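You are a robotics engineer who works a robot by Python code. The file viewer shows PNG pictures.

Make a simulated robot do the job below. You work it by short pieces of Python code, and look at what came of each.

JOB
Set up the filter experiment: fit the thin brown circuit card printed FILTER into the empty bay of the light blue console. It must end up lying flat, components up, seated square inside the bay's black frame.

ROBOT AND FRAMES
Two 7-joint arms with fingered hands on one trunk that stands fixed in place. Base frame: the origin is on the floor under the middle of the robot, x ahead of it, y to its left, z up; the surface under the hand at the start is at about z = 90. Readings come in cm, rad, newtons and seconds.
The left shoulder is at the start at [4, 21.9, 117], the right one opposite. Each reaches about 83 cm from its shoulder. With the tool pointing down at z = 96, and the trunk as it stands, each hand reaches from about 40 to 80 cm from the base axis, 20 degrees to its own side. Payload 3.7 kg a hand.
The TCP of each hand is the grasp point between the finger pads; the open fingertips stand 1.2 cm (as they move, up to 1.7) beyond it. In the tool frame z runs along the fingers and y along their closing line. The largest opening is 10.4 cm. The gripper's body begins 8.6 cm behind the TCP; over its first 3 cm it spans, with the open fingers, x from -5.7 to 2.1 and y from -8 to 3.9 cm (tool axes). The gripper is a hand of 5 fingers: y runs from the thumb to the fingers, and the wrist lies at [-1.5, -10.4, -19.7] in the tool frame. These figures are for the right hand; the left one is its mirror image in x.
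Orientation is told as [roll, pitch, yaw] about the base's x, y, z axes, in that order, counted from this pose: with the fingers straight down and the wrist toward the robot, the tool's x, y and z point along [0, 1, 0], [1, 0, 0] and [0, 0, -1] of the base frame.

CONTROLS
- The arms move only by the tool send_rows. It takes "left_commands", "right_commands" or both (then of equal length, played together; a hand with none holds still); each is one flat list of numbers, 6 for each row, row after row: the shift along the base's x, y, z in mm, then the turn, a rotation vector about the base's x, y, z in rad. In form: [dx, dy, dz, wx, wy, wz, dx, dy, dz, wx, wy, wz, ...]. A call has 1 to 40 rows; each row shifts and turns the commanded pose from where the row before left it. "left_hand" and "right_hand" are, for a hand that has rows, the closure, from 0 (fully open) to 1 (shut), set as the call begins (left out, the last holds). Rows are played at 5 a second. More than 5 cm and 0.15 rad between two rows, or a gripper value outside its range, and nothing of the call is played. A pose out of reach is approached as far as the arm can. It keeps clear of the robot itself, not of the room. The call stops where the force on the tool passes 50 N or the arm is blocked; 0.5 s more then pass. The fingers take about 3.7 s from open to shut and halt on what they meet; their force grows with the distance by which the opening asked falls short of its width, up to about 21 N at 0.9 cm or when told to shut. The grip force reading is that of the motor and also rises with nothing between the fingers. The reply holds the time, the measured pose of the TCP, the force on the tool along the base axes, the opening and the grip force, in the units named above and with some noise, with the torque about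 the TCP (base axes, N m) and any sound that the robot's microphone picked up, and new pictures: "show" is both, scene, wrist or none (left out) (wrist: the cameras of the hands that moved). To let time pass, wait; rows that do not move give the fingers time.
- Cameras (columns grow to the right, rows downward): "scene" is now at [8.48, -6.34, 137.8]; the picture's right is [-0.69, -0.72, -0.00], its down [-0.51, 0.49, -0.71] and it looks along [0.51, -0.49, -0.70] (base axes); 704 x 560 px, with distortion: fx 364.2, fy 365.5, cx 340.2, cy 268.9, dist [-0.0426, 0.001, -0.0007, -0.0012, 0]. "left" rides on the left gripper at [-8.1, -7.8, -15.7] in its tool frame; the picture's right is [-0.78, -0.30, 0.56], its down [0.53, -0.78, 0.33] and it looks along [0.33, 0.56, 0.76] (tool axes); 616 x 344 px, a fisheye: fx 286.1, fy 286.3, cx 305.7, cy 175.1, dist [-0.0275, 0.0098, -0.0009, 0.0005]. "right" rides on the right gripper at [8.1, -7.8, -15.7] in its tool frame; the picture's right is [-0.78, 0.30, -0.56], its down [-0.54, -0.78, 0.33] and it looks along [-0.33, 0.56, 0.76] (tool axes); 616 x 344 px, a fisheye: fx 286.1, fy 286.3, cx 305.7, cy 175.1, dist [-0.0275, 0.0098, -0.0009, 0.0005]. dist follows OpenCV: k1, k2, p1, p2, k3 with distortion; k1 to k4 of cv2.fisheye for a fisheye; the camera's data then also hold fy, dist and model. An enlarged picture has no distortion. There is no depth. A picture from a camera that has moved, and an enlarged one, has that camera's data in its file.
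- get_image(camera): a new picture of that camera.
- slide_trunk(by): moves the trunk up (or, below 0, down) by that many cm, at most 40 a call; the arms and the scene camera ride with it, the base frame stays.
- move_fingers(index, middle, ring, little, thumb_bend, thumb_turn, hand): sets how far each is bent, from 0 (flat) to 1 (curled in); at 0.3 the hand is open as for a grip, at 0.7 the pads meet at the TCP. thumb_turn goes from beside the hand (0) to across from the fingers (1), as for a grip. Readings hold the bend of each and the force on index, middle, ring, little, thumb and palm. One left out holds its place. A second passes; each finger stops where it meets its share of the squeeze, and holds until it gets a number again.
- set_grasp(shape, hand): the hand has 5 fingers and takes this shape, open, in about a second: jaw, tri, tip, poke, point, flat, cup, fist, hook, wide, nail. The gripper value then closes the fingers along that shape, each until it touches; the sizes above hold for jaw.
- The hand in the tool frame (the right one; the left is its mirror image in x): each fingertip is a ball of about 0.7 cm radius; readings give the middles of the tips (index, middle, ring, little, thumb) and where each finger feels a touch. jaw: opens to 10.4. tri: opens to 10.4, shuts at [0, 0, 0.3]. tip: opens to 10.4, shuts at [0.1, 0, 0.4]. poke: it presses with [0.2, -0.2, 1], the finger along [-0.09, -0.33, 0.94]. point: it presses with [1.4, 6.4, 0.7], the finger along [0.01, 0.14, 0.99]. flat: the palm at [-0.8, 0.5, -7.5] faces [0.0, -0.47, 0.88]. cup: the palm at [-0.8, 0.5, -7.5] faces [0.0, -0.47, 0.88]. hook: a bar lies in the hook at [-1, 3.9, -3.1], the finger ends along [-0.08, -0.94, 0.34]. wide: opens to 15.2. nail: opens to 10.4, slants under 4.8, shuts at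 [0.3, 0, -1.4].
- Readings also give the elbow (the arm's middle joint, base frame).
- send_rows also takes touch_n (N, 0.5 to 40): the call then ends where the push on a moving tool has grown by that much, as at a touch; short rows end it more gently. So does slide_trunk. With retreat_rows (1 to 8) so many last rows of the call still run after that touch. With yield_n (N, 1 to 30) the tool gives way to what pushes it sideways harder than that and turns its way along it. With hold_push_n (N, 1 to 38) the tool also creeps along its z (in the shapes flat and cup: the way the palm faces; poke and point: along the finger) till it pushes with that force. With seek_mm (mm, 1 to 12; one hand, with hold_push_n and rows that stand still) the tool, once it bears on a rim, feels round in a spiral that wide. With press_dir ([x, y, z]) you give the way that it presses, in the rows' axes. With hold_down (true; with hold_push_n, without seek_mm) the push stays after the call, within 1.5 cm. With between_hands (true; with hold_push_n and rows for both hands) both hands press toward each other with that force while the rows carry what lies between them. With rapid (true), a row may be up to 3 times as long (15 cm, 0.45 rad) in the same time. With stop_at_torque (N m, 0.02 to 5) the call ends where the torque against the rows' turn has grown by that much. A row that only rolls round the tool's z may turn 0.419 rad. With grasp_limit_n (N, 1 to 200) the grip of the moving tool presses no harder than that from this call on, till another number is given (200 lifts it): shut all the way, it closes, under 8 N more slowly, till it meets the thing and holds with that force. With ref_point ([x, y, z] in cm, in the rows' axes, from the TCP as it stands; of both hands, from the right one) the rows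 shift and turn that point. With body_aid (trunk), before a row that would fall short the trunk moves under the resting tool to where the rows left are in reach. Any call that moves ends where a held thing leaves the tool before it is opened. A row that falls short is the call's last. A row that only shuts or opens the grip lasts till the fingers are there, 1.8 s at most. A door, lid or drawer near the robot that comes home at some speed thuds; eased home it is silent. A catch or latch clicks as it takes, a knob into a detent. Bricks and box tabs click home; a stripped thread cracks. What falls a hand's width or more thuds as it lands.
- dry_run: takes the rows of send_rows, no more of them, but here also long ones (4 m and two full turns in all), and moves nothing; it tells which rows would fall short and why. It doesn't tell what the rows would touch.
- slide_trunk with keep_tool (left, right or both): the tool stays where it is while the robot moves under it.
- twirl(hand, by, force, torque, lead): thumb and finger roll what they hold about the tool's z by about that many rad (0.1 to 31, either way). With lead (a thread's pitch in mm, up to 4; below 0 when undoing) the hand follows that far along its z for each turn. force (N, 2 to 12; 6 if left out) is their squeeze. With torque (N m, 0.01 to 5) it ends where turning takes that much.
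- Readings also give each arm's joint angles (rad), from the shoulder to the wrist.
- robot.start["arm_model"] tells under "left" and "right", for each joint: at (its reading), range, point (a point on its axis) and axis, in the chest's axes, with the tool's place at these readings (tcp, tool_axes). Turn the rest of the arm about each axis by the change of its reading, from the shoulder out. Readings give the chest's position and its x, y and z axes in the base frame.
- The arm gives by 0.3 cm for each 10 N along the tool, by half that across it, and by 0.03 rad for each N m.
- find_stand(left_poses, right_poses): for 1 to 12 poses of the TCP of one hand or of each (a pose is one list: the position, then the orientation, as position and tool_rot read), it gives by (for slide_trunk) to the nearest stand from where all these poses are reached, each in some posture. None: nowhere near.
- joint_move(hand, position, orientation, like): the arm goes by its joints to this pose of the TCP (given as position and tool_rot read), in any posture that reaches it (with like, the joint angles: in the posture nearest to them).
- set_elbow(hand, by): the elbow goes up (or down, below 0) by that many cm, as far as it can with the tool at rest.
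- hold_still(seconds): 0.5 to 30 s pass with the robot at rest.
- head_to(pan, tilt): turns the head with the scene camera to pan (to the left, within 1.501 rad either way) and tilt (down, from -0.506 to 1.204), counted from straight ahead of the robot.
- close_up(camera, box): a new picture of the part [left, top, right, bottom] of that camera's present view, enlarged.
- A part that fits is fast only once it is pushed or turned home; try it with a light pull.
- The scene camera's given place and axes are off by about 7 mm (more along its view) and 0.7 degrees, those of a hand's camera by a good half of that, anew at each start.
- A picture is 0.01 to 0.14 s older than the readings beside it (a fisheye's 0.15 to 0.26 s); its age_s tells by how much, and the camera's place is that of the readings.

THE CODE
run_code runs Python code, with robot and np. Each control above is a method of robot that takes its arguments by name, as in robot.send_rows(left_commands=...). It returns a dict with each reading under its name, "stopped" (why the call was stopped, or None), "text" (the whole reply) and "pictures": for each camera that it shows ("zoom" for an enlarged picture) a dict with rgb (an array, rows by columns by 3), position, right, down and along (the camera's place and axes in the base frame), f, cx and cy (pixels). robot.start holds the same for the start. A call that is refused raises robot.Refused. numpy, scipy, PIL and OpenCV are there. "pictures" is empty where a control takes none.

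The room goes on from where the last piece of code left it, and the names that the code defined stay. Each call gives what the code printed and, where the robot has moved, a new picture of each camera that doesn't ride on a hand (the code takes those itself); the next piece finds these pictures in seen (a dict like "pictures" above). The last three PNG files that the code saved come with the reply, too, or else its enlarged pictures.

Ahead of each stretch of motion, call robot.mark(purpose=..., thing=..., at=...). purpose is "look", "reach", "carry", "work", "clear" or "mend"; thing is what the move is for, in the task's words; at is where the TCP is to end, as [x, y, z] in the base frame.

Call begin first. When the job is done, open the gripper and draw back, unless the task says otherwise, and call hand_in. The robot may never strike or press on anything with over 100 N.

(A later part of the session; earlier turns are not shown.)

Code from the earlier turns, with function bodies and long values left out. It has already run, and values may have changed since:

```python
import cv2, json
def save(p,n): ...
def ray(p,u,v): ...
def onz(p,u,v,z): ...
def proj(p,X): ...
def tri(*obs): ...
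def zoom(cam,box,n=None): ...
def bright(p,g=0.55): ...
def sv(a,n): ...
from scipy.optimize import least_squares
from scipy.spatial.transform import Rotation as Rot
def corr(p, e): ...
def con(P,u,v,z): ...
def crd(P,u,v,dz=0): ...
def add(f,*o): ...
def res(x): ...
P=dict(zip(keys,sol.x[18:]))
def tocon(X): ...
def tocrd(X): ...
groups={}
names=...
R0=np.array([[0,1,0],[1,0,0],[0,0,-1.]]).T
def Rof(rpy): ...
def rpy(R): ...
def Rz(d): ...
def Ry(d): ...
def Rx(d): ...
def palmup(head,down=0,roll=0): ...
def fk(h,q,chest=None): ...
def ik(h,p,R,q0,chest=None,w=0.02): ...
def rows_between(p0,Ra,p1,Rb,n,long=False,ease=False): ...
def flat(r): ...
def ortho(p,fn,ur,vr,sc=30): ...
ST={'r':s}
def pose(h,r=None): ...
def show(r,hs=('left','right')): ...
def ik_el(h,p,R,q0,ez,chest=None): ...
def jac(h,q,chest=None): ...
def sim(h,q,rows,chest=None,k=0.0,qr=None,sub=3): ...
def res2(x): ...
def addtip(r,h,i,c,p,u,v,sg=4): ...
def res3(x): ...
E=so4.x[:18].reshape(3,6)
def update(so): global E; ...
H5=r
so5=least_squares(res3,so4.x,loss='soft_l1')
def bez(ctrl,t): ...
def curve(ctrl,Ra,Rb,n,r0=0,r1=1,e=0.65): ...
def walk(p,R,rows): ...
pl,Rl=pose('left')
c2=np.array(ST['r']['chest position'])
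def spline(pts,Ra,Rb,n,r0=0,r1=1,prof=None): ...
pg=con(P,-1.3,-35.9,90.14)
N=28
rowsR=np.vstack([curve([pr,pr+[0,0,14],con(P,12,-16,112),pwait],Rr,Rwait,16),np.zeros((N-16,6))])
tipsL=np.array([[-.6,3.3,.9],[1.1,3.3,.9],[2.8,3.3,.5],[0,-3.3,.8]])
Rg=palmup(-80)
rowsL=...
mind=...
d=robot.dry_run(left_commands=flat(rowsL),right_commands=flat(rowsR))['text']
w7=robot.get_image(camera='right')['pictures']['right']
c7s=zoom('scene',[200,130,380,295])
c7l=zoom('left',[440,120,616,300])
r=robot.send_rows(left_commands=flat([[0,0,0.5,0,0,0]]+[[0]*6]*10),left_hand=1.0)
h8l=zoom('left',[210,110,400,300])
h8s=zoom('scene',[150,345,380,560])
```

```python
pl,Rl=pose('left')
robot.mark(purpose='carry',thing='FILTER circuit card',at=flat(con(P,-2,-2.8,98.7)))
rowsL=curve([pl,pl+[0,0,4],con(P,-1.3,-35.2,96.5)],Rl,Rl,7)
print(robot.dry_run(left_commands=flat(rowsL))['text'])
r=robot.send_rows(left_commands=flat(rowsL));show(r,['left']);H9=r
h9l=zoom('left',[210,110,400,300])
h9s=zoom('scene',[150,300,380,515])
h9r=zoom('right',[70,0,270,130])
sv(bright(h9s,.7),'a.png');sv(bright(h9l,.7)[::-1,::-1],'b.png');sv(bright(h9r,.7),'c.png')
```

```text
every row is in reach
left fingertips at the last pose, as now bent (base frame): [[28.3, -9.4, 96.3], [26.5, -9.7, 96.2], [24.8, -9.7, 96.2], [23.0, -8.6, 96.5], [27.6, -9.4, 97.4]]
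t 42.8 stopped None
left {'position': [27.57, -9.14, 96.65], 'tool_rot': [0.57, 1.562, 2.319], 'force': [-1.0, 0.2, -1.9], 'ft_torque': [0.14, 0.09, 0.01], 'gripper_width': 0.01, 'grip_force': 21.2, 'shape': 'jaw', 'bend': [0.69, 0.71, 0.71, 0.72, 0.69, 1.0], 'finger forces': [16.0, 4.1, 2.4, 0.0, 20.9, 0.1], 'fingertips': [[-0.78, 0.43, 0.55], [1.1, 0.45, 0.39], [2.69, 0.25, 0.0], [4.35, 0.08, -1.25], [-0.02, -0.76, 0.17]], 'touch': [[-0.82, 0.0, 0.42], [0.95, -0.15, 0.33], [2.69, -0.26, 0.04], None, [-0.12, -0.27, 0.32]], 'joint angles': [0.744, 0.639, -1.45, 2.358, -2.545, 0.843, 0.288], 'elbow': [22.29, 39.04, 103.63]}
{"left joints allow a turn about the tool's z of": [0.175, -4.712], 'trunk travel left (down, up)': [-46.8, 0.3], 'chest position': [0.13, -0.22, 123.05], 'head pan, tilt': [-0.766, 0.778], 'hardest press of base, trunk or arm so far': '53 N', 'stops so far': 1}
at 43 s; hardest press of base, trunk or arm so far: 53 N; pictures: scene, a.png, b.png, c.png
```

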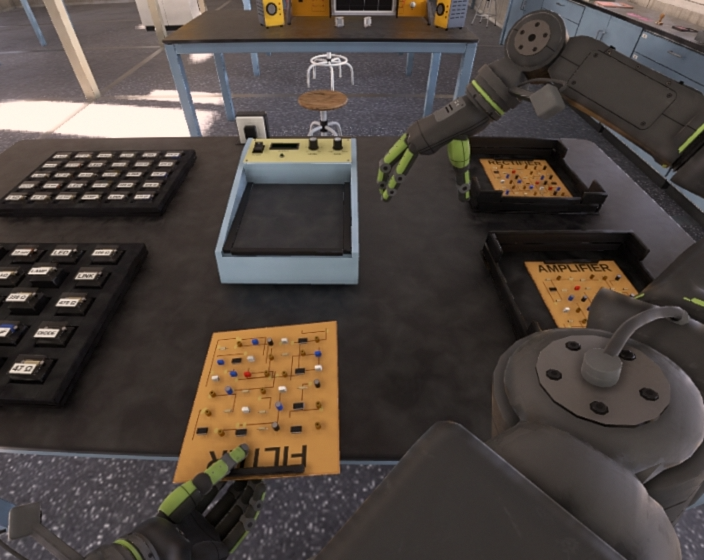

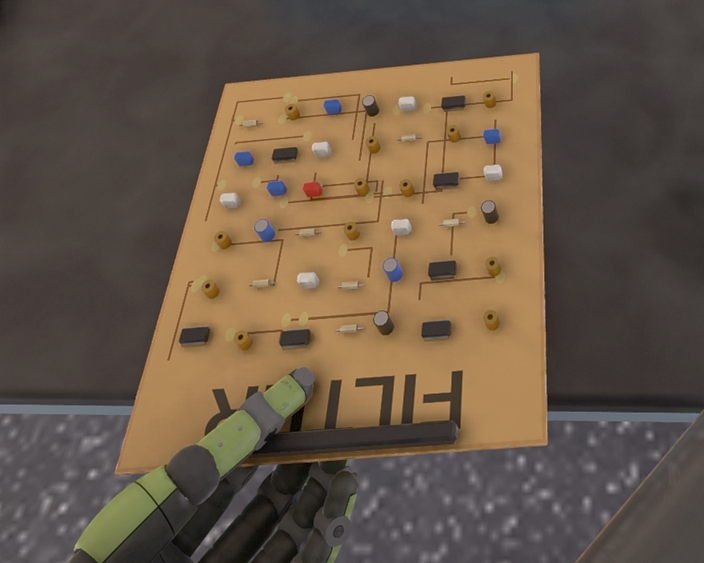

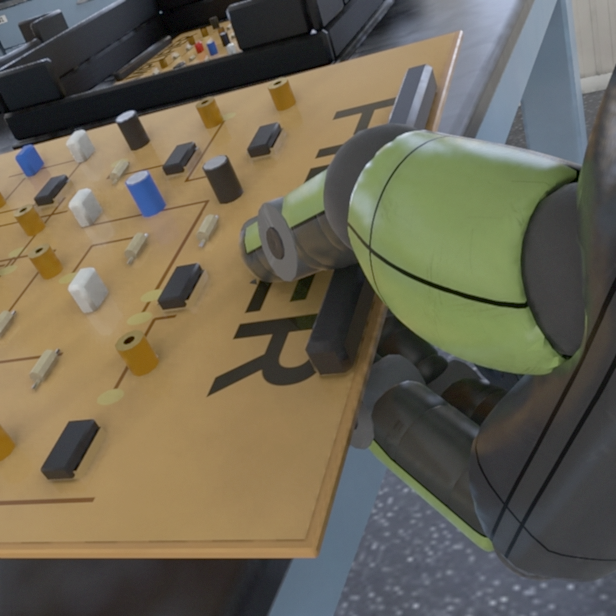

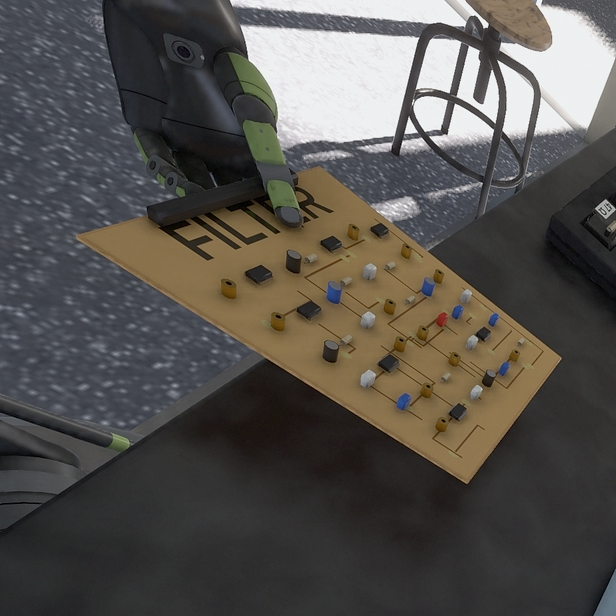

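```python
CC=np.array([[-10,11,0],[10,11,0],[10,-11,0],[-10,-11,0.]])  # far-left, far-right, near-right, near-left (top face)
def Mcon():
    V=np.array([np.cos(P['th']),np.sin(P['th']),0]);return np.stack([[V[1],-V[0],0],V,[0,0,1]],1)
def fitcard(obs,c0):
    def f(x):
        Rc=Mcon()@Rot.from_rotvec(x[3:]).as_matrix();X=con(P,*x[:3])+CC@Rc.T
        return np.concatenate([proj(corr(p,E[c]),X[i])[0]-[u,v] for c,p,i,u,v in obs])
    so=least_squares(f,np.r_[c0,0,0,0]);x=so.x
    Rc=Mcon()@Rot.from_rotvec(x[3:]).as_matrix();pc=con(P,*x[:3])
    print('centre',x[:3],'rot deg',np.degrees(x[3:]),'res',so.fun.round(1));print(np.array([tocon(X) for X in pc+CC@Rc.T]))
    return pc,Rc
ob=[(0,h9s,0,225,84),(0,h9s,1,539,53),(0,h9s,2,547,442),(0,h9s,3,115,472)]
fitcard(ob,[0,-27,96])
pc,Rc=fitcard(ob+[(1,h9r,0,562,356),(1,h9r,1,468,482),(1,h9r,2,75,236),(1,h9r,3,319,166)],[0,-27,96])
n9=zoom('left',[210,110,400,300]);print(np.abs(n9['rgb'].astype(float)-h9l['rgb']).mean())
w9=zoom('right',[240,130,350,240]);w9b=zoom('right',[290,65,380,150])
sv(bright(c7s,.6),'a.png');sv(np.hstack([bright(w9,.5),bright(w9b,.5)]),'b.png');sv(np.hstack([bright(c7l,.6),bright(n9,.7)[::-1,::-1]]),'c.png')
```

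```text
centre [  0.087 -26.69   96.899] rot deg [-1.506 -6.607  2.355] res [ 0.5 -0.3 -0.5  0.1  0.1 -0.1 -0.1  0.2]
[[-10.272 -16.128  95.44 ]
 [  9.578 -15.277  97.73 ]
 [ 10.447 -37.251  98.358]
 [ -9.404 -38.102  96.069]]
centre [  0.075 -26.782  97.209] rot deg [-1.411 -6.981  2.358] res [-1.  -1.5 -0.9 -2.6 -0.4 -0.3 -2.6  1.1 -0.9  2.8 -0.8  2.2 -1.9  1.  -0.8  0.9]
[[-10.277 -16.22   95.701]
 [  9.558 -15.37   98.121]
 [ 10.428 -37.344  98.717]
 [ -9.407 -38.195  96.297]]
4.1427815961095185
at 43 s; hardest press of base, trunk or arm so far: 53 N; pictures: a.png, b.png, c.png
```

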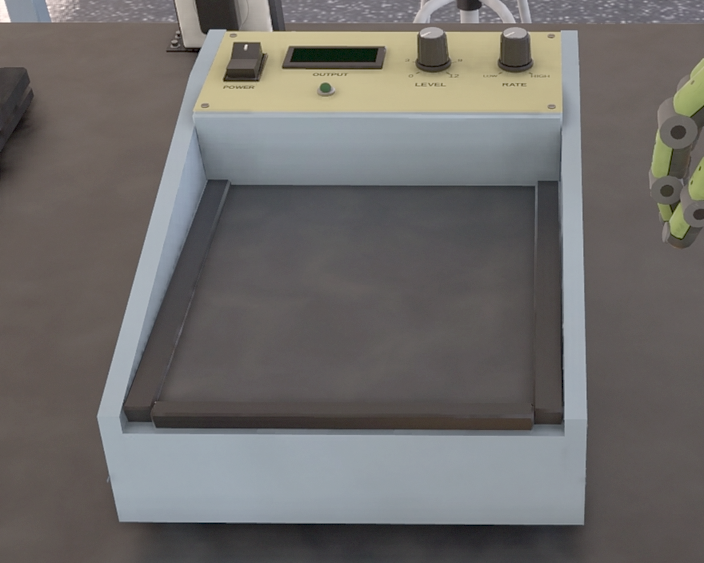

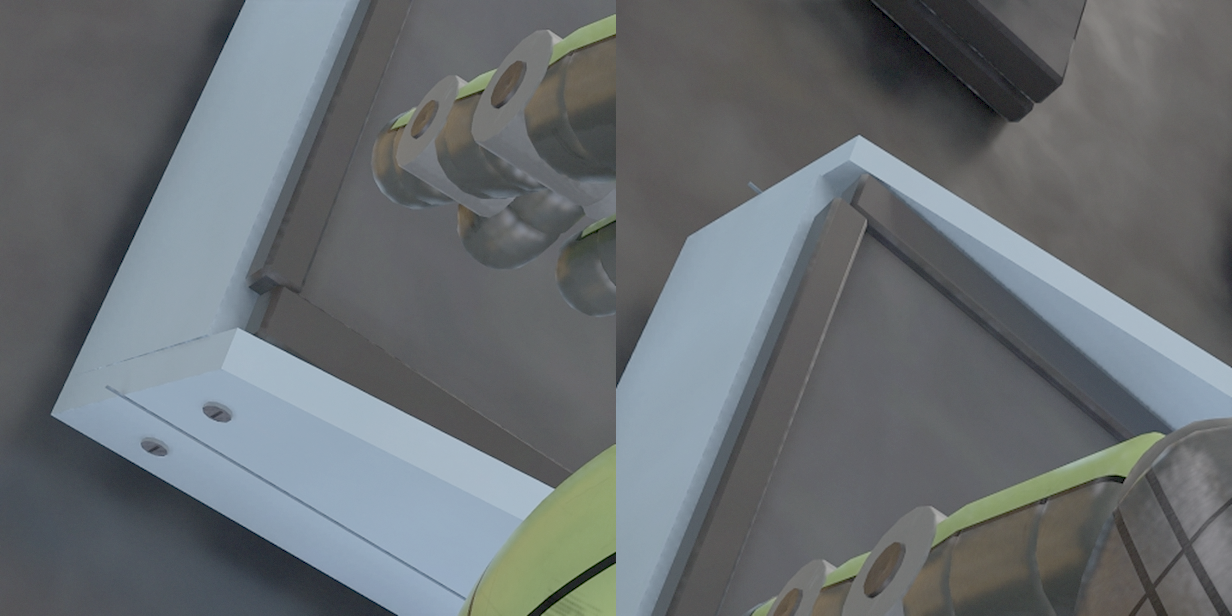

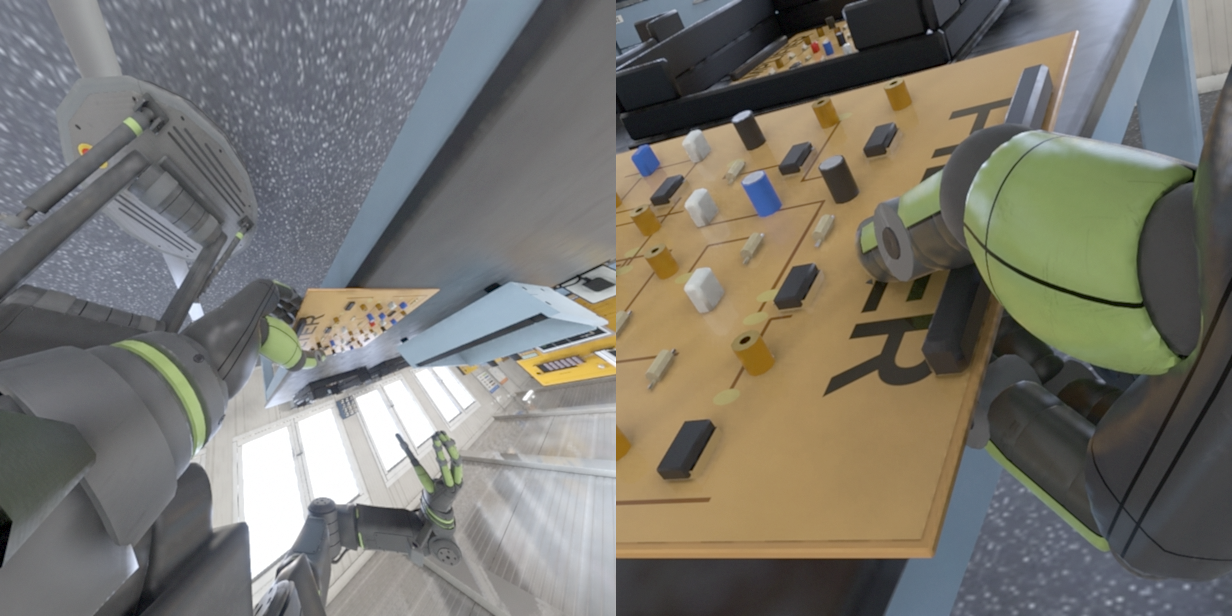

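```python
GK=dict(zip(names,groups.keys()))
for n,c,p_,u,v in [('botL',0,c7s,119,521),('botR',0,c7s,584,525),('topL',0,c7s,97,417),('topR',0,c7s,587,420),('topiL',0,c7s,119,417),('topiR',0,c7s,565,420),('panL',0,c7s,193,112),('panR',0,c7s,562,113),
                   ('botR',1,w9,51,414),('topR',1,w9,221,368),('topiR',1,w9,237,327),('botL',1,w9b,72,237),('topL',1,w9b,243,135)]:
    groups[GK[n]].append((c,p_,u,v))
so6=least_squares(res3,so5.x,loss='soft_l1',max_nfev=12);update(so6);print(E)
def onu(p,u,v,uu):
    o,d=ray(p,u,v);a=tocon(o);b=tocon(o+d)-a;return a+b*(uu-a[0])/b[0]
wc=corr(w9b,E[1]);print('left rail',onu(wc,384,343,-10.5),onu(wc,384,325,-10.55))
cc=corr(c7s,E[0]);print('inner',[tocon(onz(cc,*uv,98.35)) for uv in [(229,181),(159,401),(537,181),(534,402)]])
pc,Rc=fitcard(ob+[(1,h9r,0,562,356),(1,h9r,1,468,482),(1,h9r,2,75,236),(1,h9r,3,319,166)],[0,-27,96])
pl,Rl=pose('left')
def hand_for(pc,Rc,pl,Rl,pc2,Rc2):
    D=Rc2@Rc.T;return pc2+D@(pl-pc),D@Rl
ph,Rh=hand_for(pc,Rc,pl,Rl,con(P,0,5.0,101.0),Mcon()@Rx(-2))
print(tocon(ph))
rowsL=curve([pl,con(P,-1.5,-31,106),con(P,-1.7,-12,104),ph],Rl,Rh,20,0,.6)
for (p_,R__),(q_,el) in zip(walk(pl,Rl,rowsL),sim('left',ST['r']['left_joint angles'],rowsL,c2)):
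    D=R__@Rl.T;B=np.array([tocon(X) for X in p_+(pc+CC@Rc.T-pl)@D.T]);print(B[0].round(1),B[1].round(1),q_.round(2),tocon(el).round(0))
d=robot.dry_run(left_commands=flat(np.vstack([rowsL,[[0,0,-30,0,0,0]]])))['text'];print(d)
```

```text
51.11026005460165 -34.985329308695725 -45.335166111608366
{'botL': [-13.33, -1.54, 91.59], 'botR': [13.38, -1.54, 91.68], 'topL': [-13.36, 0.01, 98.32], 'topR': [13.36, -0.01, 98.4], 'topiL': [-12.19, 0.02, 98.29], 'topiR': [12.16, 0.02, 98.38], 'deckL': [-12.15, -0.23, 97.31], 'deckR': [12.17, -0.26, 97.39], 'panL': [-12.16, 24.46, 103.28], 'panR': [12.08, 24.48, 103.33], 'railBoL': [-12.09, 24.14, 98.34], 'railBoR': [11.98, 24.63, 98.14], 'floorBL': [-10.5, 24.16, 97.96], 'frBotL': [-10.34, 0.03, 97.45], 'frBotR': [10.41, 0.04, 97.52], 'frTopL': [-10.45, 1.25, 98.37], 'frTopR': [10.42, 1.11, 98.51]}
[[ 0.593 -0.121  0.72  -0.001  0.007  0.009]
 [ 0.125 -0.073 -0.235 -0.007 -0.001  0.014]
 [-0.262  0.278 -0.064 -0.005  0.009  0.005]]
left rail [-10.5     6.509  98.055] [-10.55    6.09   98.497]
inner [array([-10.575,  24.007,  98.35 ]), array([-10.246,   1.265,  98.35 ]), array([10.478, 24.232, 98.35 ]), array([10.479,  1.429, 98.35 ])]
centre [  0.097 -26.513  96.993] rot deg [-1.459 -7.215  2.394] res [-0.7 -1.3 -0.3 -2.3  0.5  0.5 -2.3  1.9  0.1  2.9  0.5  2.4 -1.1  0.3  0.2  0.3]
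[[-10.256 -15.959  95.434]
 [  9.568 -15.094  97.935]
 [ 10.45  -37.068  98.551]
 [ -9.374 -37.933  96.051]]
[ -1.916  -3.342 100.952]
[-10.2 -15.7  96.1] [  9.6 -14.8  98.5] [ 0.76  0.63 -1.44  2.36 -2.53  0.86  0.29] [-32. -72. 104.]
[-10.2 -15.2  97. ] [  9.7 -14.4  99.1] [ 0.79  0.61 -1.43  2.37 -2.51  0.89  0.3 ] [-32. -72. 104.]
[-10.1 -14.4  97.9] [  9.8 -13.7  99.9] [ 0.82  0.59 -1.42  2.36 -2.48  0.92  0.3 ] [-32. -71. 105.]
[-10.1 -13.4  99. ] [  9.8 -12.8 100.7] [ 0.86  0.55 -1.41  2.35 -2.44  0.95  0.31] [-32. -69. 105.]
[-10.  -12.1 100. ] [  9.9 -11.6 101.5] [ 0.9   0.52 -1.4   2.32 -2.4   0.97  0.31] [-32. -68. 106.]
[-10.  -10.5 100.9] [ 10.  -10.1 102.1] [ 0.95  0.47 -1.38  2.28 -2.36  0.99  0.3 ] [-32. -66. 106.]
[ -9.9  -8.6 101.7] [ 10.   -8.3 102.7] [ 0.99  0.42 -1.37  2.22 -2.32  1.    0.28] [-32. -64. 107.]
[ -9.9  -6.5 102.3] [ 10.1  -6.2 103. ] [ 1.02  0.37 -1.37  2.15 -2.28  1.    0.26] [-32. -62. 108.]
[ -9.8  -4.1 102.7] [ 10.2  -3.9 103.3] [ 1.06  0.32 -1.36  2.07 -2.24  1.    0.22] [-31. -60. 108.]
[ -9.8  -1.6 103. ] [ 10.2  -1.5 103.3] [ 1.09  0.26 -1.36  1.97 -2.2   0.98  0.18] [-31. -59. 109.]
[ -9.8   0.9 103.1] [ 10.2   1.  103.2] [ 1.11  0.2  -1.36  1.87 -2.17  0.97  0.13] [-30. -57. 110.]
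[ -9.8   3.5 103. ] [ 10.2   3.5 103. ] [ 1.13  0.15 -1.36  1.76 -2.13  0.94  0.08] [-29. -55. 110.]
[ -9.8   5.9 102.8] [ 10.2   5.9 102.8] [ 1.15  0.09 -1.36  1.65 -2.09  0.92  0.02] [-28. -54. 110.]
[ -9.8   8.1 102.5] [ 10.2   8.1 102.5] [ 1.16  0.03 -1.36  1.54 -2.06  0.89 -0.04] [-27. -52. 111.]
[ -9.9  10.1 102.2] [ 10.1  10.1 102.2] [ 1.17 -0.02 -1.36  1.43 -2.02  0.87 -0.11] [-26. -51. 111.]
[ -9.9  11.9 101.8] [ 10.1  11.9 101.8] [ 1.17 -0.07 -1.35  1.33 -1.99  0.85 -0.17] [-24. -50. 111.]
[ -9.9  13.4 101.4] [ 10.1  13.4 101.4] [ 1.17 -0.11 -1.35  1.24 -1.95  0.84 -0.23] [-23. -49. 111.]
[-10.   14.5 101.1] [ 10.   14.5 101.1] [ 1.18 -0.15 -1.34  1.16 -1.93  0.82 -0.28] [-22. -49. 112.]
[-10.   15.4 100.8] [ 10.   15.4 100.8] [ 1.18 -0.18 -1.34  1.1  -1.91  0.82 -0.32] [-22. -48. 112.]
[-10.   16.  100.6] [ 10.   16.  100.6] [ 1.18 -0.2  -1.33  1.06 -1.89  0.81 -0.36] [-21. -48. 112.]
every row is in reach
left fingertips at the last pose, as now bent (base frame): [[50.9, -31.6, 97.6], [49.1, -31.7, 97.4], [47.3, -31.6, 97.5], [45.6, -30.5, 97.5], [50.0, -31.5, 98.7]]
at 43 s; hardest press of base, trunk or arm so far: 53 N; pictures: scene
```

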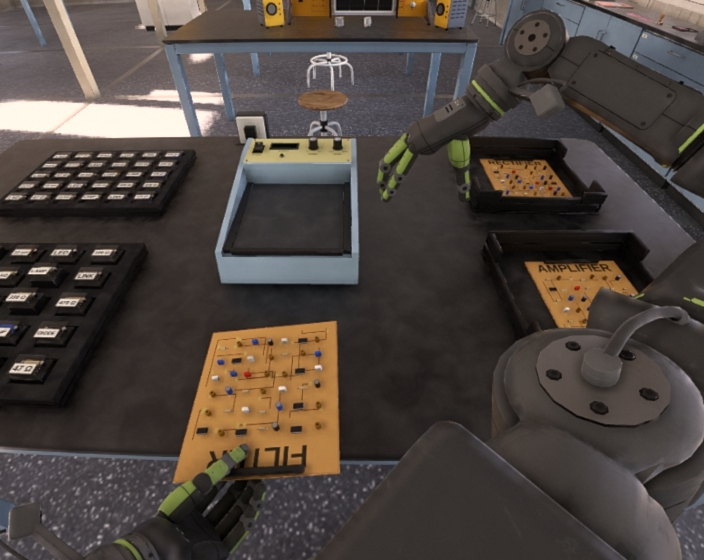

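```python
robot.mark(purpose='carry',thing='FILTER circuit card',at=flat(ph+[0,0,-2.4]))
r=robot.send_rows(left_commands=flat(rowsL));show(r,['left']);H10=r
hAl=zoom('left',[210,110,400,300])
hAs=zoom('scene',[205,150,375,295])
hAr=zoom('right',[220,60,390,230])
sv(bright(hAs,.7),'a.png');sv(bright(hAl,.7)[::-1,::-1],'b.png');sv(bright(hAr,.7),'c.png')
```

```text
t 47.8 stopped None
left {'position': [50.05, -31.26, 100.96], 'tool_rot': [-0.865, 1.446, 0.831], 'force': [0.3, 0.5, -2.0], 'ft_torque': [0.13, 0.06, 0.02], 'gripper_width': 0.01, 'grip_force': 21.0, 'shape': 'jaw', 'bend': [0.7, 0.71, 0.72, 0.72, 0.69, 1.0], 'finger forces': [16.4, 3.9, 2.3, 0.1, 21.3, 0.0], 'fingertips': [[-0.7, 0.51, 0.55], [1.05, 0.3, 0.38], [2.69, 0.25, 0.0], [4.35, 0.08, -1.25], [-0.13, -0.75, 0.23]], 'touch': [[-0.63, 0.14, 0.4], [1.02, -0.18, 0.22], [2.55, -0.35, -0.15], None, [0.03, -0.32, 0.18]], 'joint angles': [1.288, -0.169, -1.511, 1.079, -1.73, 0.688, -0.311], 'elbow': [33.44, 14.36, 114.6]}
{"left joints allow a turn about the tool's z of": [0.698, -0.698], 'trunk travel left (down, up)': [-46.8, 0.3], 'chest position': [0.28, -0.33, 123.12], 'head pan, tilt': [-0.766, 0.778], 'hardest press of base, trunk or arm so far': '53 N', 'stops so far': 1}
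at 48 s; hardest press of base, trunk or arm so far: 53 N; pictures: scene, a.png, b.png, c.png
```

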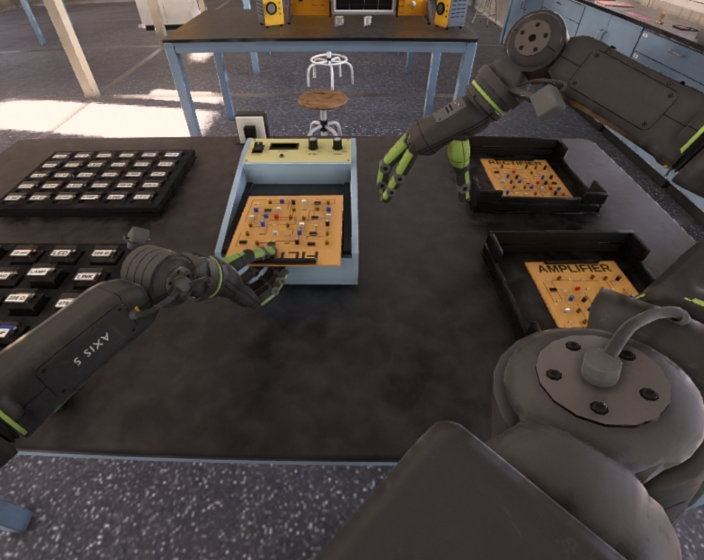

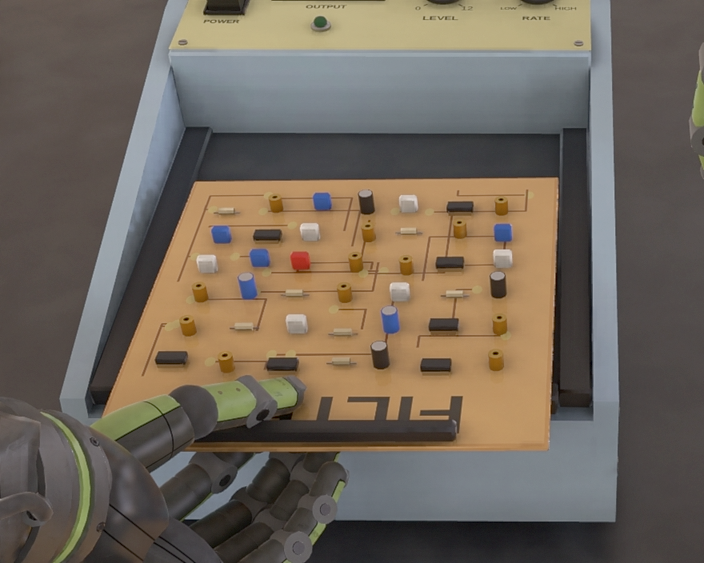

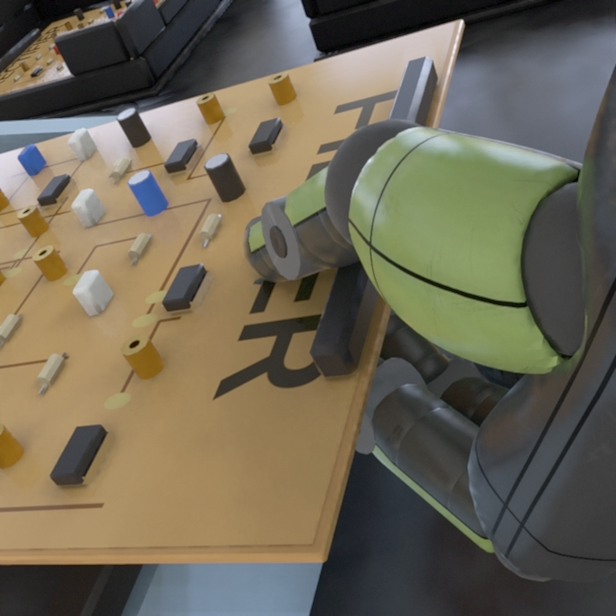

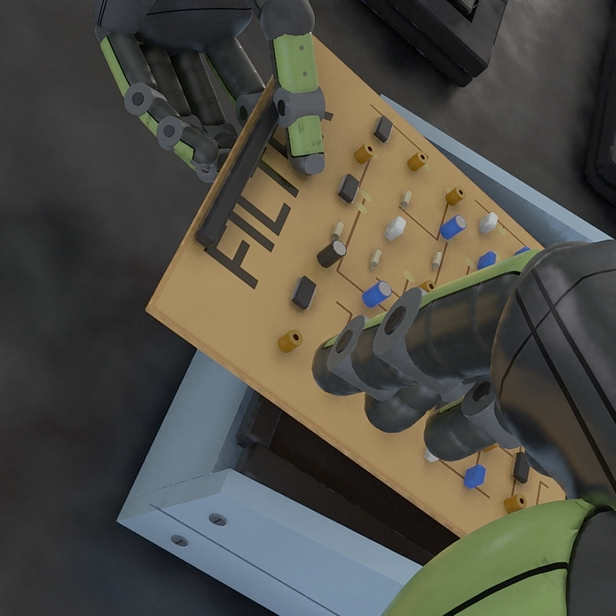

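```python
DP=dict(zip([n for g,n in zip(groups.values(),names) if n[0]!='c' and len(g)>1],so6.x[24:-1].reshape(-1,3)))
def anchor(p,c,pts):
    q=corr(p,E[c])
    f=lambda x:np.r_[np.concatenate([proj(corr(q,np.r_[0,0,0,x]),DP[n])[0]-uv for n,uv in pts.items()]),x/0.005]
    so=least_squares(f,np.zeros(3));print('anchor',so.x,so.fun.round(1));return corr(q,np.r_[0,0,0,so.x])
def fit2(cor,edg,c0,prior=None):
    def f(x):
        Rc=Mcon()@Rot.from_rotvec(x[3:]).as_matrix();X=con(P,*x[:3])+CC@Rc.T
        o=[proj(p,X[i])[0]-[u,v] for p,i,u,v in cor]
        for p,i,j,u,v in edg:
            a,b=proj(p,X[[i,j]]);t=(b-a)/np.linalg.norm(b-a);w=np.array([u,v])-a;o.append([t[0]*w[1]-t[1]*w[0]])
        if prior: o.append(prior(x))
        return np.concatenate(o)
    so=least_squares(f,np.r_[c0,0,0,0]);x=so.x
    Rc=Mcon()@Rot.from_rotvec(x[3:]).as_matrix();pc=con(P,*x[:3])
    print('centre',x[:3],'rot deg',np.degrees(x[3:]),'res',so.fun.round(1));print(np.array([tocon(X) for X in pc+CC@Rc.T]))
    return pc,Rc
aS=anchor(hAs,0,dict(topR=(619,401),topL=(60,398),botR=(615,522),panL=(169,50),panR=(591,51)))
aR=anchor(hAr,1,dict(botR=(117,521),topR=(220,494),topL=(383,95)))
pc,Rc=fit2([(aS,0,194,182),(aS,1,558,178),(aS,2,549,445),(aR,2,146,309)],[(aS,0,3,105,408),(aR,0,3,315,33),(aR,0,3,540,245),(aR,1,2,460,534)],[0,5,101])
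print(615-proj(corr(hAl,E[2]),pc+CC@Rc.T))
pl,Rl=pose('left');print(tocon(pl),[tocon(pl+Rl@np.array(t)) for t in ST['r']['left_fingertips']])
```

```text
anchor [ 0.  0. -0.] [-0.1  0.9 -0.6  0.4  0.6 -0.3  0.7 -0.6 -0.6 -0.5  0.   0.  -0. ]
anchor [ 0.004  0.002 -0.001] [-0.4  0.3  0.7 -0.8 -0.2  0.3  0.8  0.4 -0.2]
centre [  0.281   4.75  100.729] rot deg [-2.558 -1.385 -0.377] res [ 0.5  0.8  0.8  0.7  1.5  2.5  3.  -1.   0.5  0.5 -1.9 -0.4]
[[ -9.638  15.799  99.995]
 [ 10.356  15.678 100.482]
 [ 10.199  -6.3   101.462]
 [ -9.794  -6.179 100.976]]
[[-406.529  567.685]
 [ -36.135  166.3  ]
 [ 471.811   10.993]
 [ 328.196  561.106]]
[ -1.865  -3.395 100.96 ] [array([ -2.147,  -2.536, 100.476]), array([ -0.846,  -3.735, 100.532]), array([  0.223,  -5.035, 100.457]), array([  0.797,  -7.036, 100.569]), array([ -1.735,  -3.128, 101.698])]
at 48 s; hardest press of base, trunk or arm so far: 53 N; pictures: none, as the robot has not moved
```

```python
ph,Rh=hand_for(pc,Rc,pl,Rl,con(P,0.02,5.1,99.1),Mcon()@Rx(-2.2))
robot.mark(purpose='carry',thing='FILTER circuit card',at=flat(ph+[0,0,-0.55]))
rows=np.vstack([rows_between(pl,Rl,ph,Rh,4),[[0,0,-1.5,0,0,0]]*7])
r=robot.send_rows(left_commands=flat(rows),touch_n=2.2);show(r,['left']);H11=r
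hBl=zoom('left',[290,100,480,250])
hBs=zoom('scene',[205,150,375,295])
hBr=zoom('right',[220,60,390,230])
sv(bright(hBs,.6),'a.png');sv(bright(hBl,.6)[::-1,::-1],'b.png');sv(bright(hBr,.6),'c.png')
```

```text
t 50.7 stopped stopped in row 11 (left hand): the force on the tool changed by as much as was asked; the commanded pose now lies on the row's line, as far along as the tool got
left {'position': [50.38, -31.42, 98.59], 'tool_rot': [-0.921, 1.423, 0.785], 'force': [0.4, -0.5, 0.4], 'ft_torque': [0.08, 0.06, -0.04], 'gripper_width': 0.01, 'grip_force': 20.8, 'shape': 'jaw', 'bend': [0.7, 0.71, 0.72, 0.72, 0.69, 1.0], 'finger forces': [15.7, 3.0, 2.0, 0.0, 20.4, 0.0], 'fingertips': [[-0.58, 0.35, 0.32], [1.06, 0.25, 0.41], [2.69, 0.25, 0.0], [4.35, 0.08, -1.25], [0.04, -0.82, 0.15]], 'touch': [[-0.66, 0.03, 0.31], [1.02, -0.22, 0.26], [2.72, -0.43, -0.06], None, [0.02, -0.34, 0.31]], 'joint angles': [1.253, -0.188, -1.538, 1.03, -1.752, 0.653, -0.337], 'elbow': [33.49, 13.97, 113.45]}
{"left joints allow a turn about the tool's z of": [0.698, -0.698], 'trunk travel left (down, up)': [-46.9, 0.3], 'chest position': [0.26, -0.32, 123.12], 'head pan, tilt': [-0.766, 0.778], 'hardest press of base, trunk or arm so far': '53 N', 'stops so far': 1, 'stopped in row 11 (left hand)': "the force on the tool changed by as much as was asked; the commanded pose now lies on the row's line, as far along as the tool got"}
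at 51 s; hardest press of base, trunk or arm so far: 53 N; pictures: scene, a.png, b.png, c.png
```

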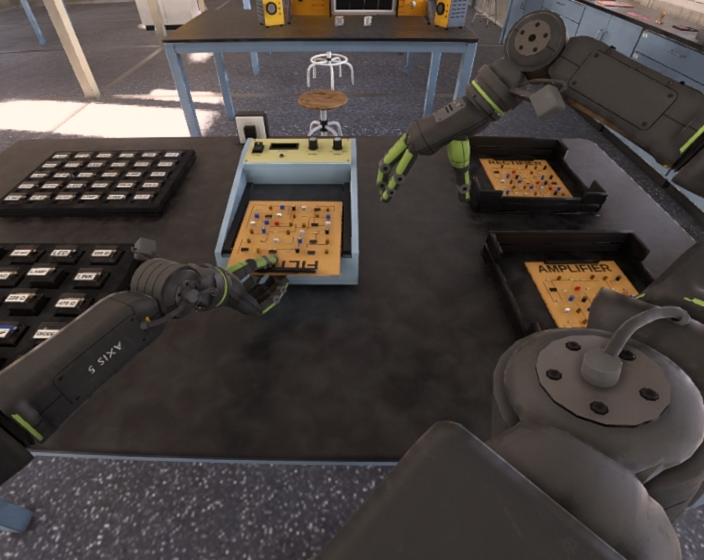

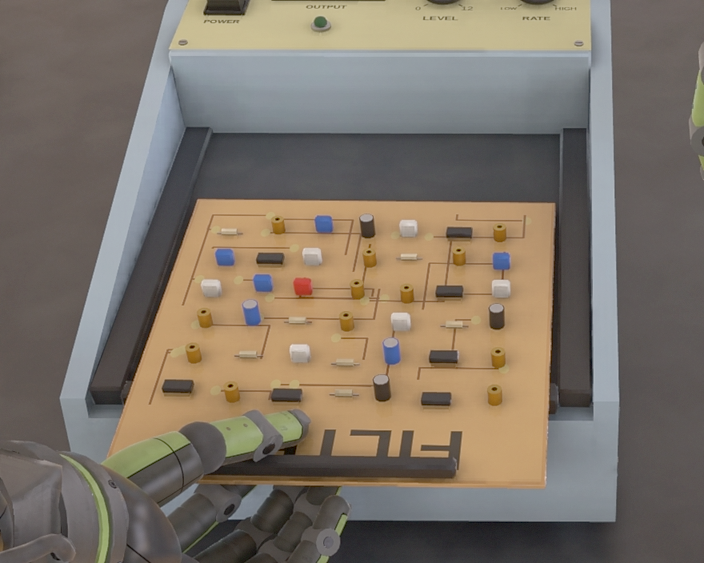

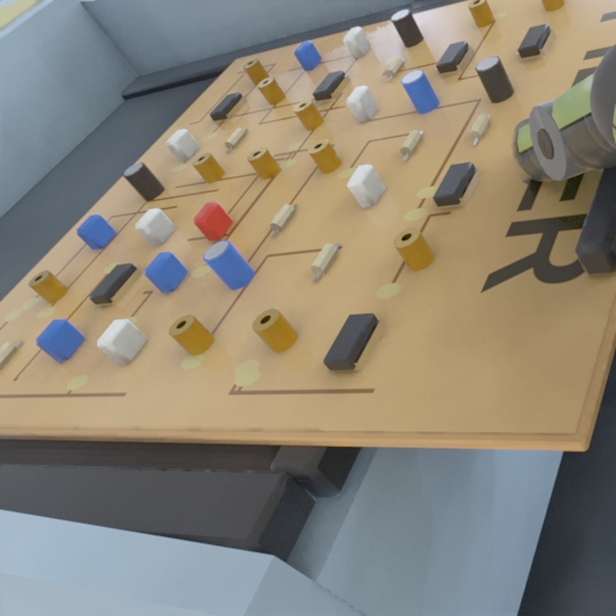

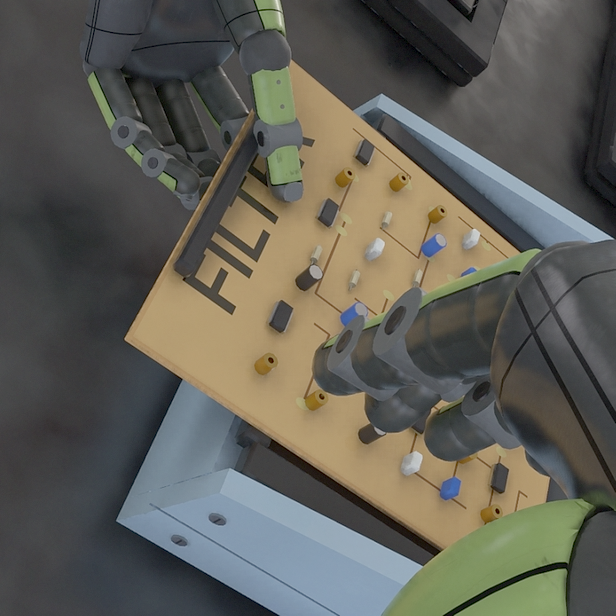

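```python
aS=anchor(hBs,0,dict(topR=(619,401),topL=(60,398),botR=(615,522),panL=(169,50),panR=(591,51)))
aR=anchor(hBr,1,dict(botR=(117,521),topR=(220,494),topL=(382,94)))
pc,Rc=fit2([(aS,0,197,199),(aS,1,555,203),(aS,2,546,484),(aR,2,124,338)],[(aS,0,3,109,448),(aR,0,3,294,62),(aR,0,3,520,251),(aR,1,2,438,548)],[0,5,98.6])
k=tocon(pc)
if abs(k[0])<0.35 and k[1]>4.3:
    pl,Rl=pose('left');pback=con(P,-9,-14,101)
    rows=np.vstack([np.zeros((7,6)),curve([pl,pl-6*Rl[:,2],pback],Rl,Rl,8)])
    print(robot.dry_run(left_commands=flat(rows))['text'])
    robot.mark(purpose='clear',thing='FILTER circuit card',at=flat(pback))
    r=robot.send_rows(left_commands=flat(rows[:7]),left_hand=0.55);show(r,['left'])
    if r['stopped'] is None and r['left_gripper_width']>3 and max(r['left_finger forces'])<0.6:
        r=robot.send_rows(left_commands=flat(rows[7:]));show(r,['left'])
    hCl=robot.get_image(camera='left')['pictures']['left']
    hCs=zoom('scene',[205,150,375,295])
    hCr=zoom('right',[220,60,390,230])
    sv(bright(hCs,.6),'a.png');sv(cv2.resize(bright(hCl,.6)[::-1,::-1],None,fx=2,fy=2,interpolation=cv2.INTER_CUBIC),'b.png');sv(bright(hCr,.6),'c.png')
```

```text
anchor [ 0.  0. -0.] [-0.1  0.9 -0.5  0.4  0.5 -0.4  0.8 -0.5 -0.7 -0.4  0.   0.  -0. ]
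anchor [0.003 0.002 0.001] [-0.4  0.2  0.6 -1.  -0.1  0.6  0.6  0.5  0.2]
centre [ 0.124  4.986 98.803] rot deg [-0.307 -0.07  -0.44 ] res [-0.2  0.5  1.1 -0.1  1.   2.   1.6  0.1  0.1 -0.9  0.5 -1.1]
[[-9.791 16.062 98.732]
 [10.208 15.908 98.757]
 [10.039 -6.091 98.874]
 [-9.96  -5.937 98.849]]
every row is in reach
left fingertips at the last pose, as now bent (base frame): [[48.4, -18.9, 100.5], [46.7, -19.1, 100.4], [45.0, -19.0, 100.4], [43.3, -17.9, 100.4], [47.6, -18.9, 101.7]]
t 53.2 stopped None
left {'position': [50.4, -31.41, 98.62], 'tool_rot': [-0.942, 1.424, 0.767], 'force': [0.3, -0.2, -0.4], 'mean force': [0.17, -0.14, 0.08], 'ft_torque': [0.0, 0.01, -0.02], 'gripper_width': 4.64, 'grip_force': 0.1, 'shape': 'jaw', 'bend': [0.52, 0.52, 0.52, 0.52, 0.53, 1.0], 'finger forces': [0.0, 0.1, 0.0, 0.0, 0.1, 0.1], 'fingertips': [[-0.65, 3.04, 0.48], [1.1, 3.09, 0.4], [2.63, 3.15, 0.03], [4.29, 3.31, -1.22], [-0.07, -3.1, 0.36]], 'joint angles': [1.253, -0.187, -1.538, 1.031, -1.754, 0.649, -0.337], 'elbow': [33.49, 13.97, 113.45]}
{"left joints allow a turn about the tool's z of": [0.698, -0.698], 'trunk travel left (down, up)': [-46.9, 0.3], 'chest position': [0.25, -0.31, 123.12], 'head pan, tilt': [-0.766, 0.778], 'hardest press of base, trunk or arm so far': '53 N', 'stops so far': 1}
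t 55.4 stopped None
left {'position': [47.65, -18.58, 100.97], 'tool_rot': [-0.934, 1.422, 0.776], 'force': [0.2, 0.0, 0.2], 'ft_torque': [-0.01, 0.0, 0.02], 'gripper_width': 4.64, 'grip_force': 0.1, 'shape': 'jaw', 'bend': [0.52, 0.52, 0.52, 0.52, 0.53, 1.0], 'finger forces': [0.1, 0.0, 0.1, 0.0, 0.1, 0.1], 'fingertips': [[-0.65, 3.04, 0.48], [1.1, 3.09, 0.4], [2.63, 3.15, 0.03], [4.29, 3.31, -1.22], [-0.07, -3.1, 0.36]], 'joint angles': [1.29, 0.257, -1.545, 1.614, -1.878, 0.693, -0.117], 'elbow': [33.91, 28.07, 114.56]}
{"left joints allow a turn about the tool's z of": [0.698, -4.887], 'trunk travel left (down, up)': [-46.9, 0.3], 'chest position': [0.2, -0.39, 123.01], 'head pan, tilt': [-0.766, 0.778], 'hardest press of base, trunk or arm so far': '53 N', 'stops so far': 1}
at 55 s; hardest press of base, trunk or arm so far: 53 N; pictures: scene, a.png, b.png, c.png
```

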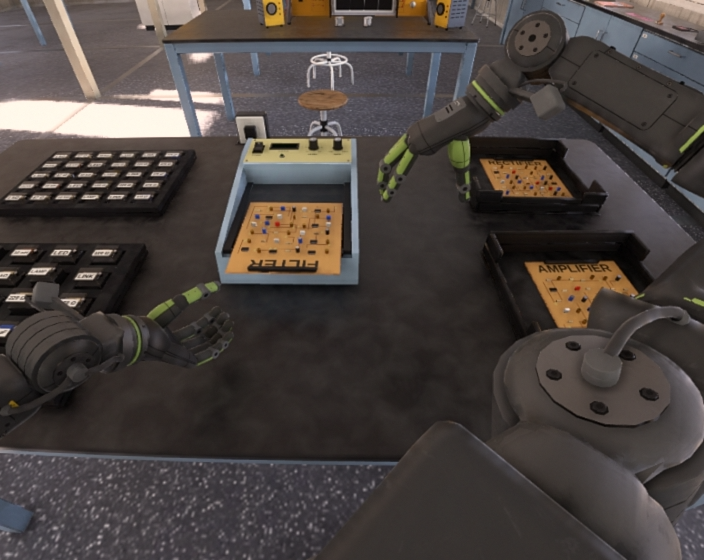

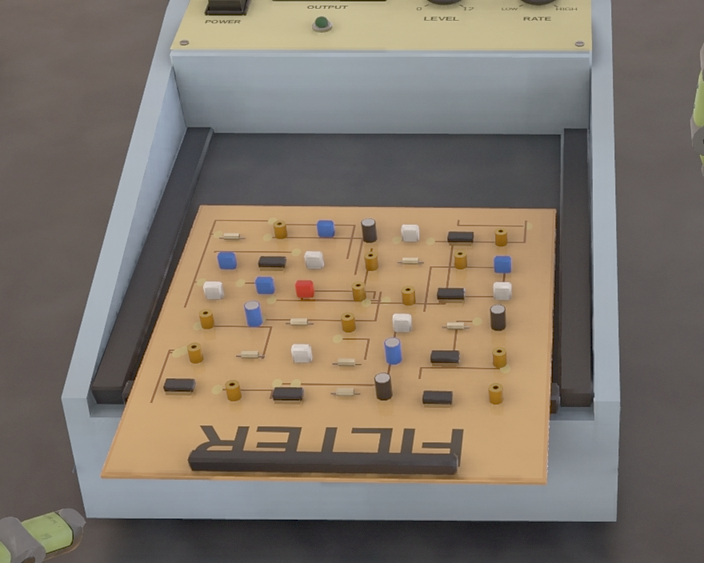

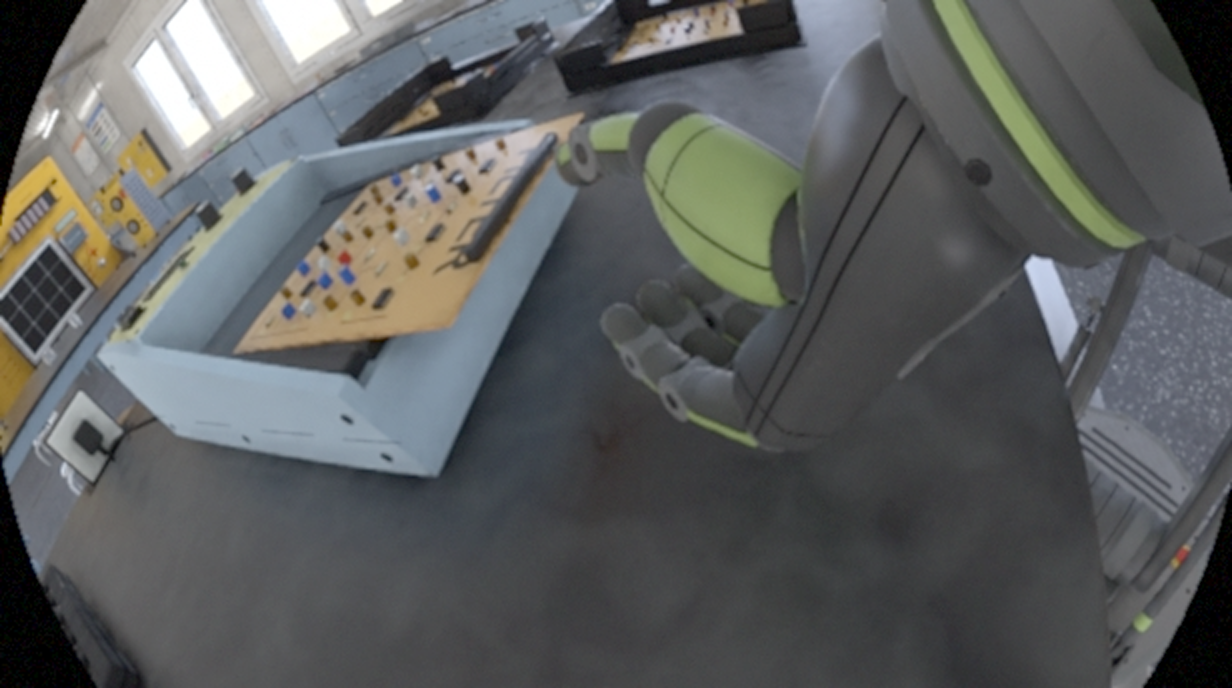

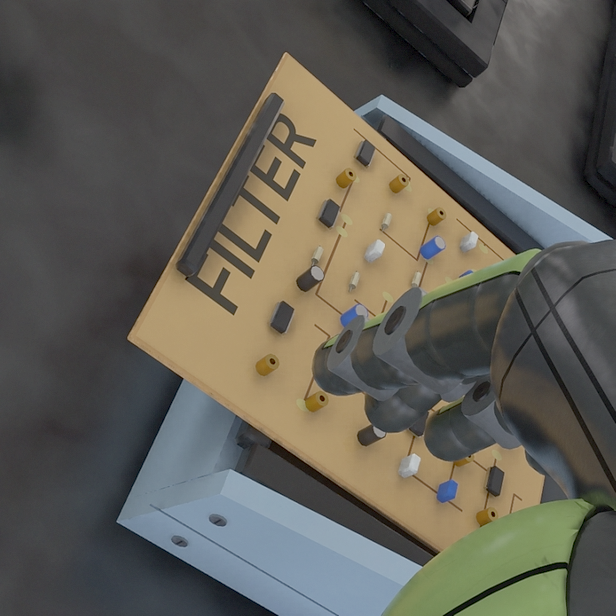

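```python
aS=anchor(hCs,0,dict(topR=(620.5,401),topL=(62,398),botR=(616.5,521.5),botL=(86,517),panL=(171,50),panR=(592,51)))
aR=anchor(hCr,1,dict(botR=(117,521),topR=(220,494),topL=(382,95)))
pc,Rc=fit2([(aS,0,200,205),(aS,1,556,209),(aS,2,547,480),(aS,3,102,474),(aR,2,127,337),(aR,3,286,51)],[(aR,0,3,512,251),(aR,1,2,436,551)],[0,5,98.6])
rel=tocrd(H5['right_position']);print('earlier place on the card',rel)
pr,Rr=pose('right')
pt2=pc+Rc@np.array([rel[0]+0.08,1.3,0.97])
Rt2=Rc@Rz(180)@Ry(-1.3)@R0;print(rpy(Rt2))
rowsR=curve([pr,con(P,6,5,113),pt2+[0,0,8],pt2+[0,0,1.6]],Rr,Rt2,14)
pe2=con(P,rel[0]+0.08,14.1,99.2)
allr=np.vstack([rowsR,[[0,0,-16,0,0,0]],rows_between(pt2,Rt2,pe2,Rt2,5)])
o=sim('right',ST['r']['right_joint angles'],allr,c2);ez=[b_[2] for a_,b_ in o];print(np.round(ez,1),o[13][0],o[-1][0])
d=robot.dry_run(right_commands=flat(allr))['text'];print(d)
print([tocon(p_).round(0).tolist() for p_,_ in walk(pr,Rr,rowsR)])
```

```text
anchor [ 0. -0. -0.] [-0.4  0.6 -0.6 -0.2  0.1 -0.2  0.9  0.4  0.4 -0.4 -0.4 -0.1  0.  -0.  -0.1]
anchor [0.004 0.002 0.   ] [-0.5  0.5  0.6 -0.8  0.   0.2  0.8  0.4  0. ]
centre [ 0.145  5.051 98.683] rot deg [-1.938 -0.04  -0.441] res [ 0.3  0.2  1.6 -0.   1.8  1.4 -2.4  1.   2.1  0.6  0.2 -0.5  0.  -0.4]
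[[-9.771 16.121 98.303]
 [10.229 15.968 98.319]
 [10.06  -6.019 99.063]
 [-9.94  -5.865 99.047]]
earlier place on the card [-0.276  1.449  0.955]
[ 0.034 -0.022  0.771]
[125.8 125.  124.  123.  122.2 121.5 120.9 120.4 119.8 119.3 118.8 118.4 118.1 117.9 117.3 117.3 117.3 117.5 117.8 118.6] [ 1.184  1.07  -1.026  1.221  1.785 -1.197 -0.736] [ 1.331  0.787 -1.028  0.537  1.777 -1.325 -1.132]
every row is in reach
right fingertips at the last pose, as now bent (base frame): [[64.9, -40.3, 99.1], [66.1, -41.6, 99.0], [67.3, -42.8, 99.3], [68.2, -44.1, 101.1], [56.9, -49.0, 98.9]]
[[21.0, -2.0, 113.0], [19.0, -1.0, 113.0], [16.0, 0.0, 113.0], [13.0, 2.0, 112.0], [10.0, 3.0, 112.0], [7.0, 4.0, 111.0], [5.0, 5.0, 109.0], [3.0, 5.0, 108.0], [2.0, 6.0, 107.0], [1.0, 6.0, 105.0], [0.0, 6.0, 104.0], [0.0, 6.0, 103.0], [-0.0, 6.0, 102.0], [-0.0, 6.0, 101.0]]
at 55 s; hardest press of base, trunk or arm so far: 53 N; pictures: scene
```

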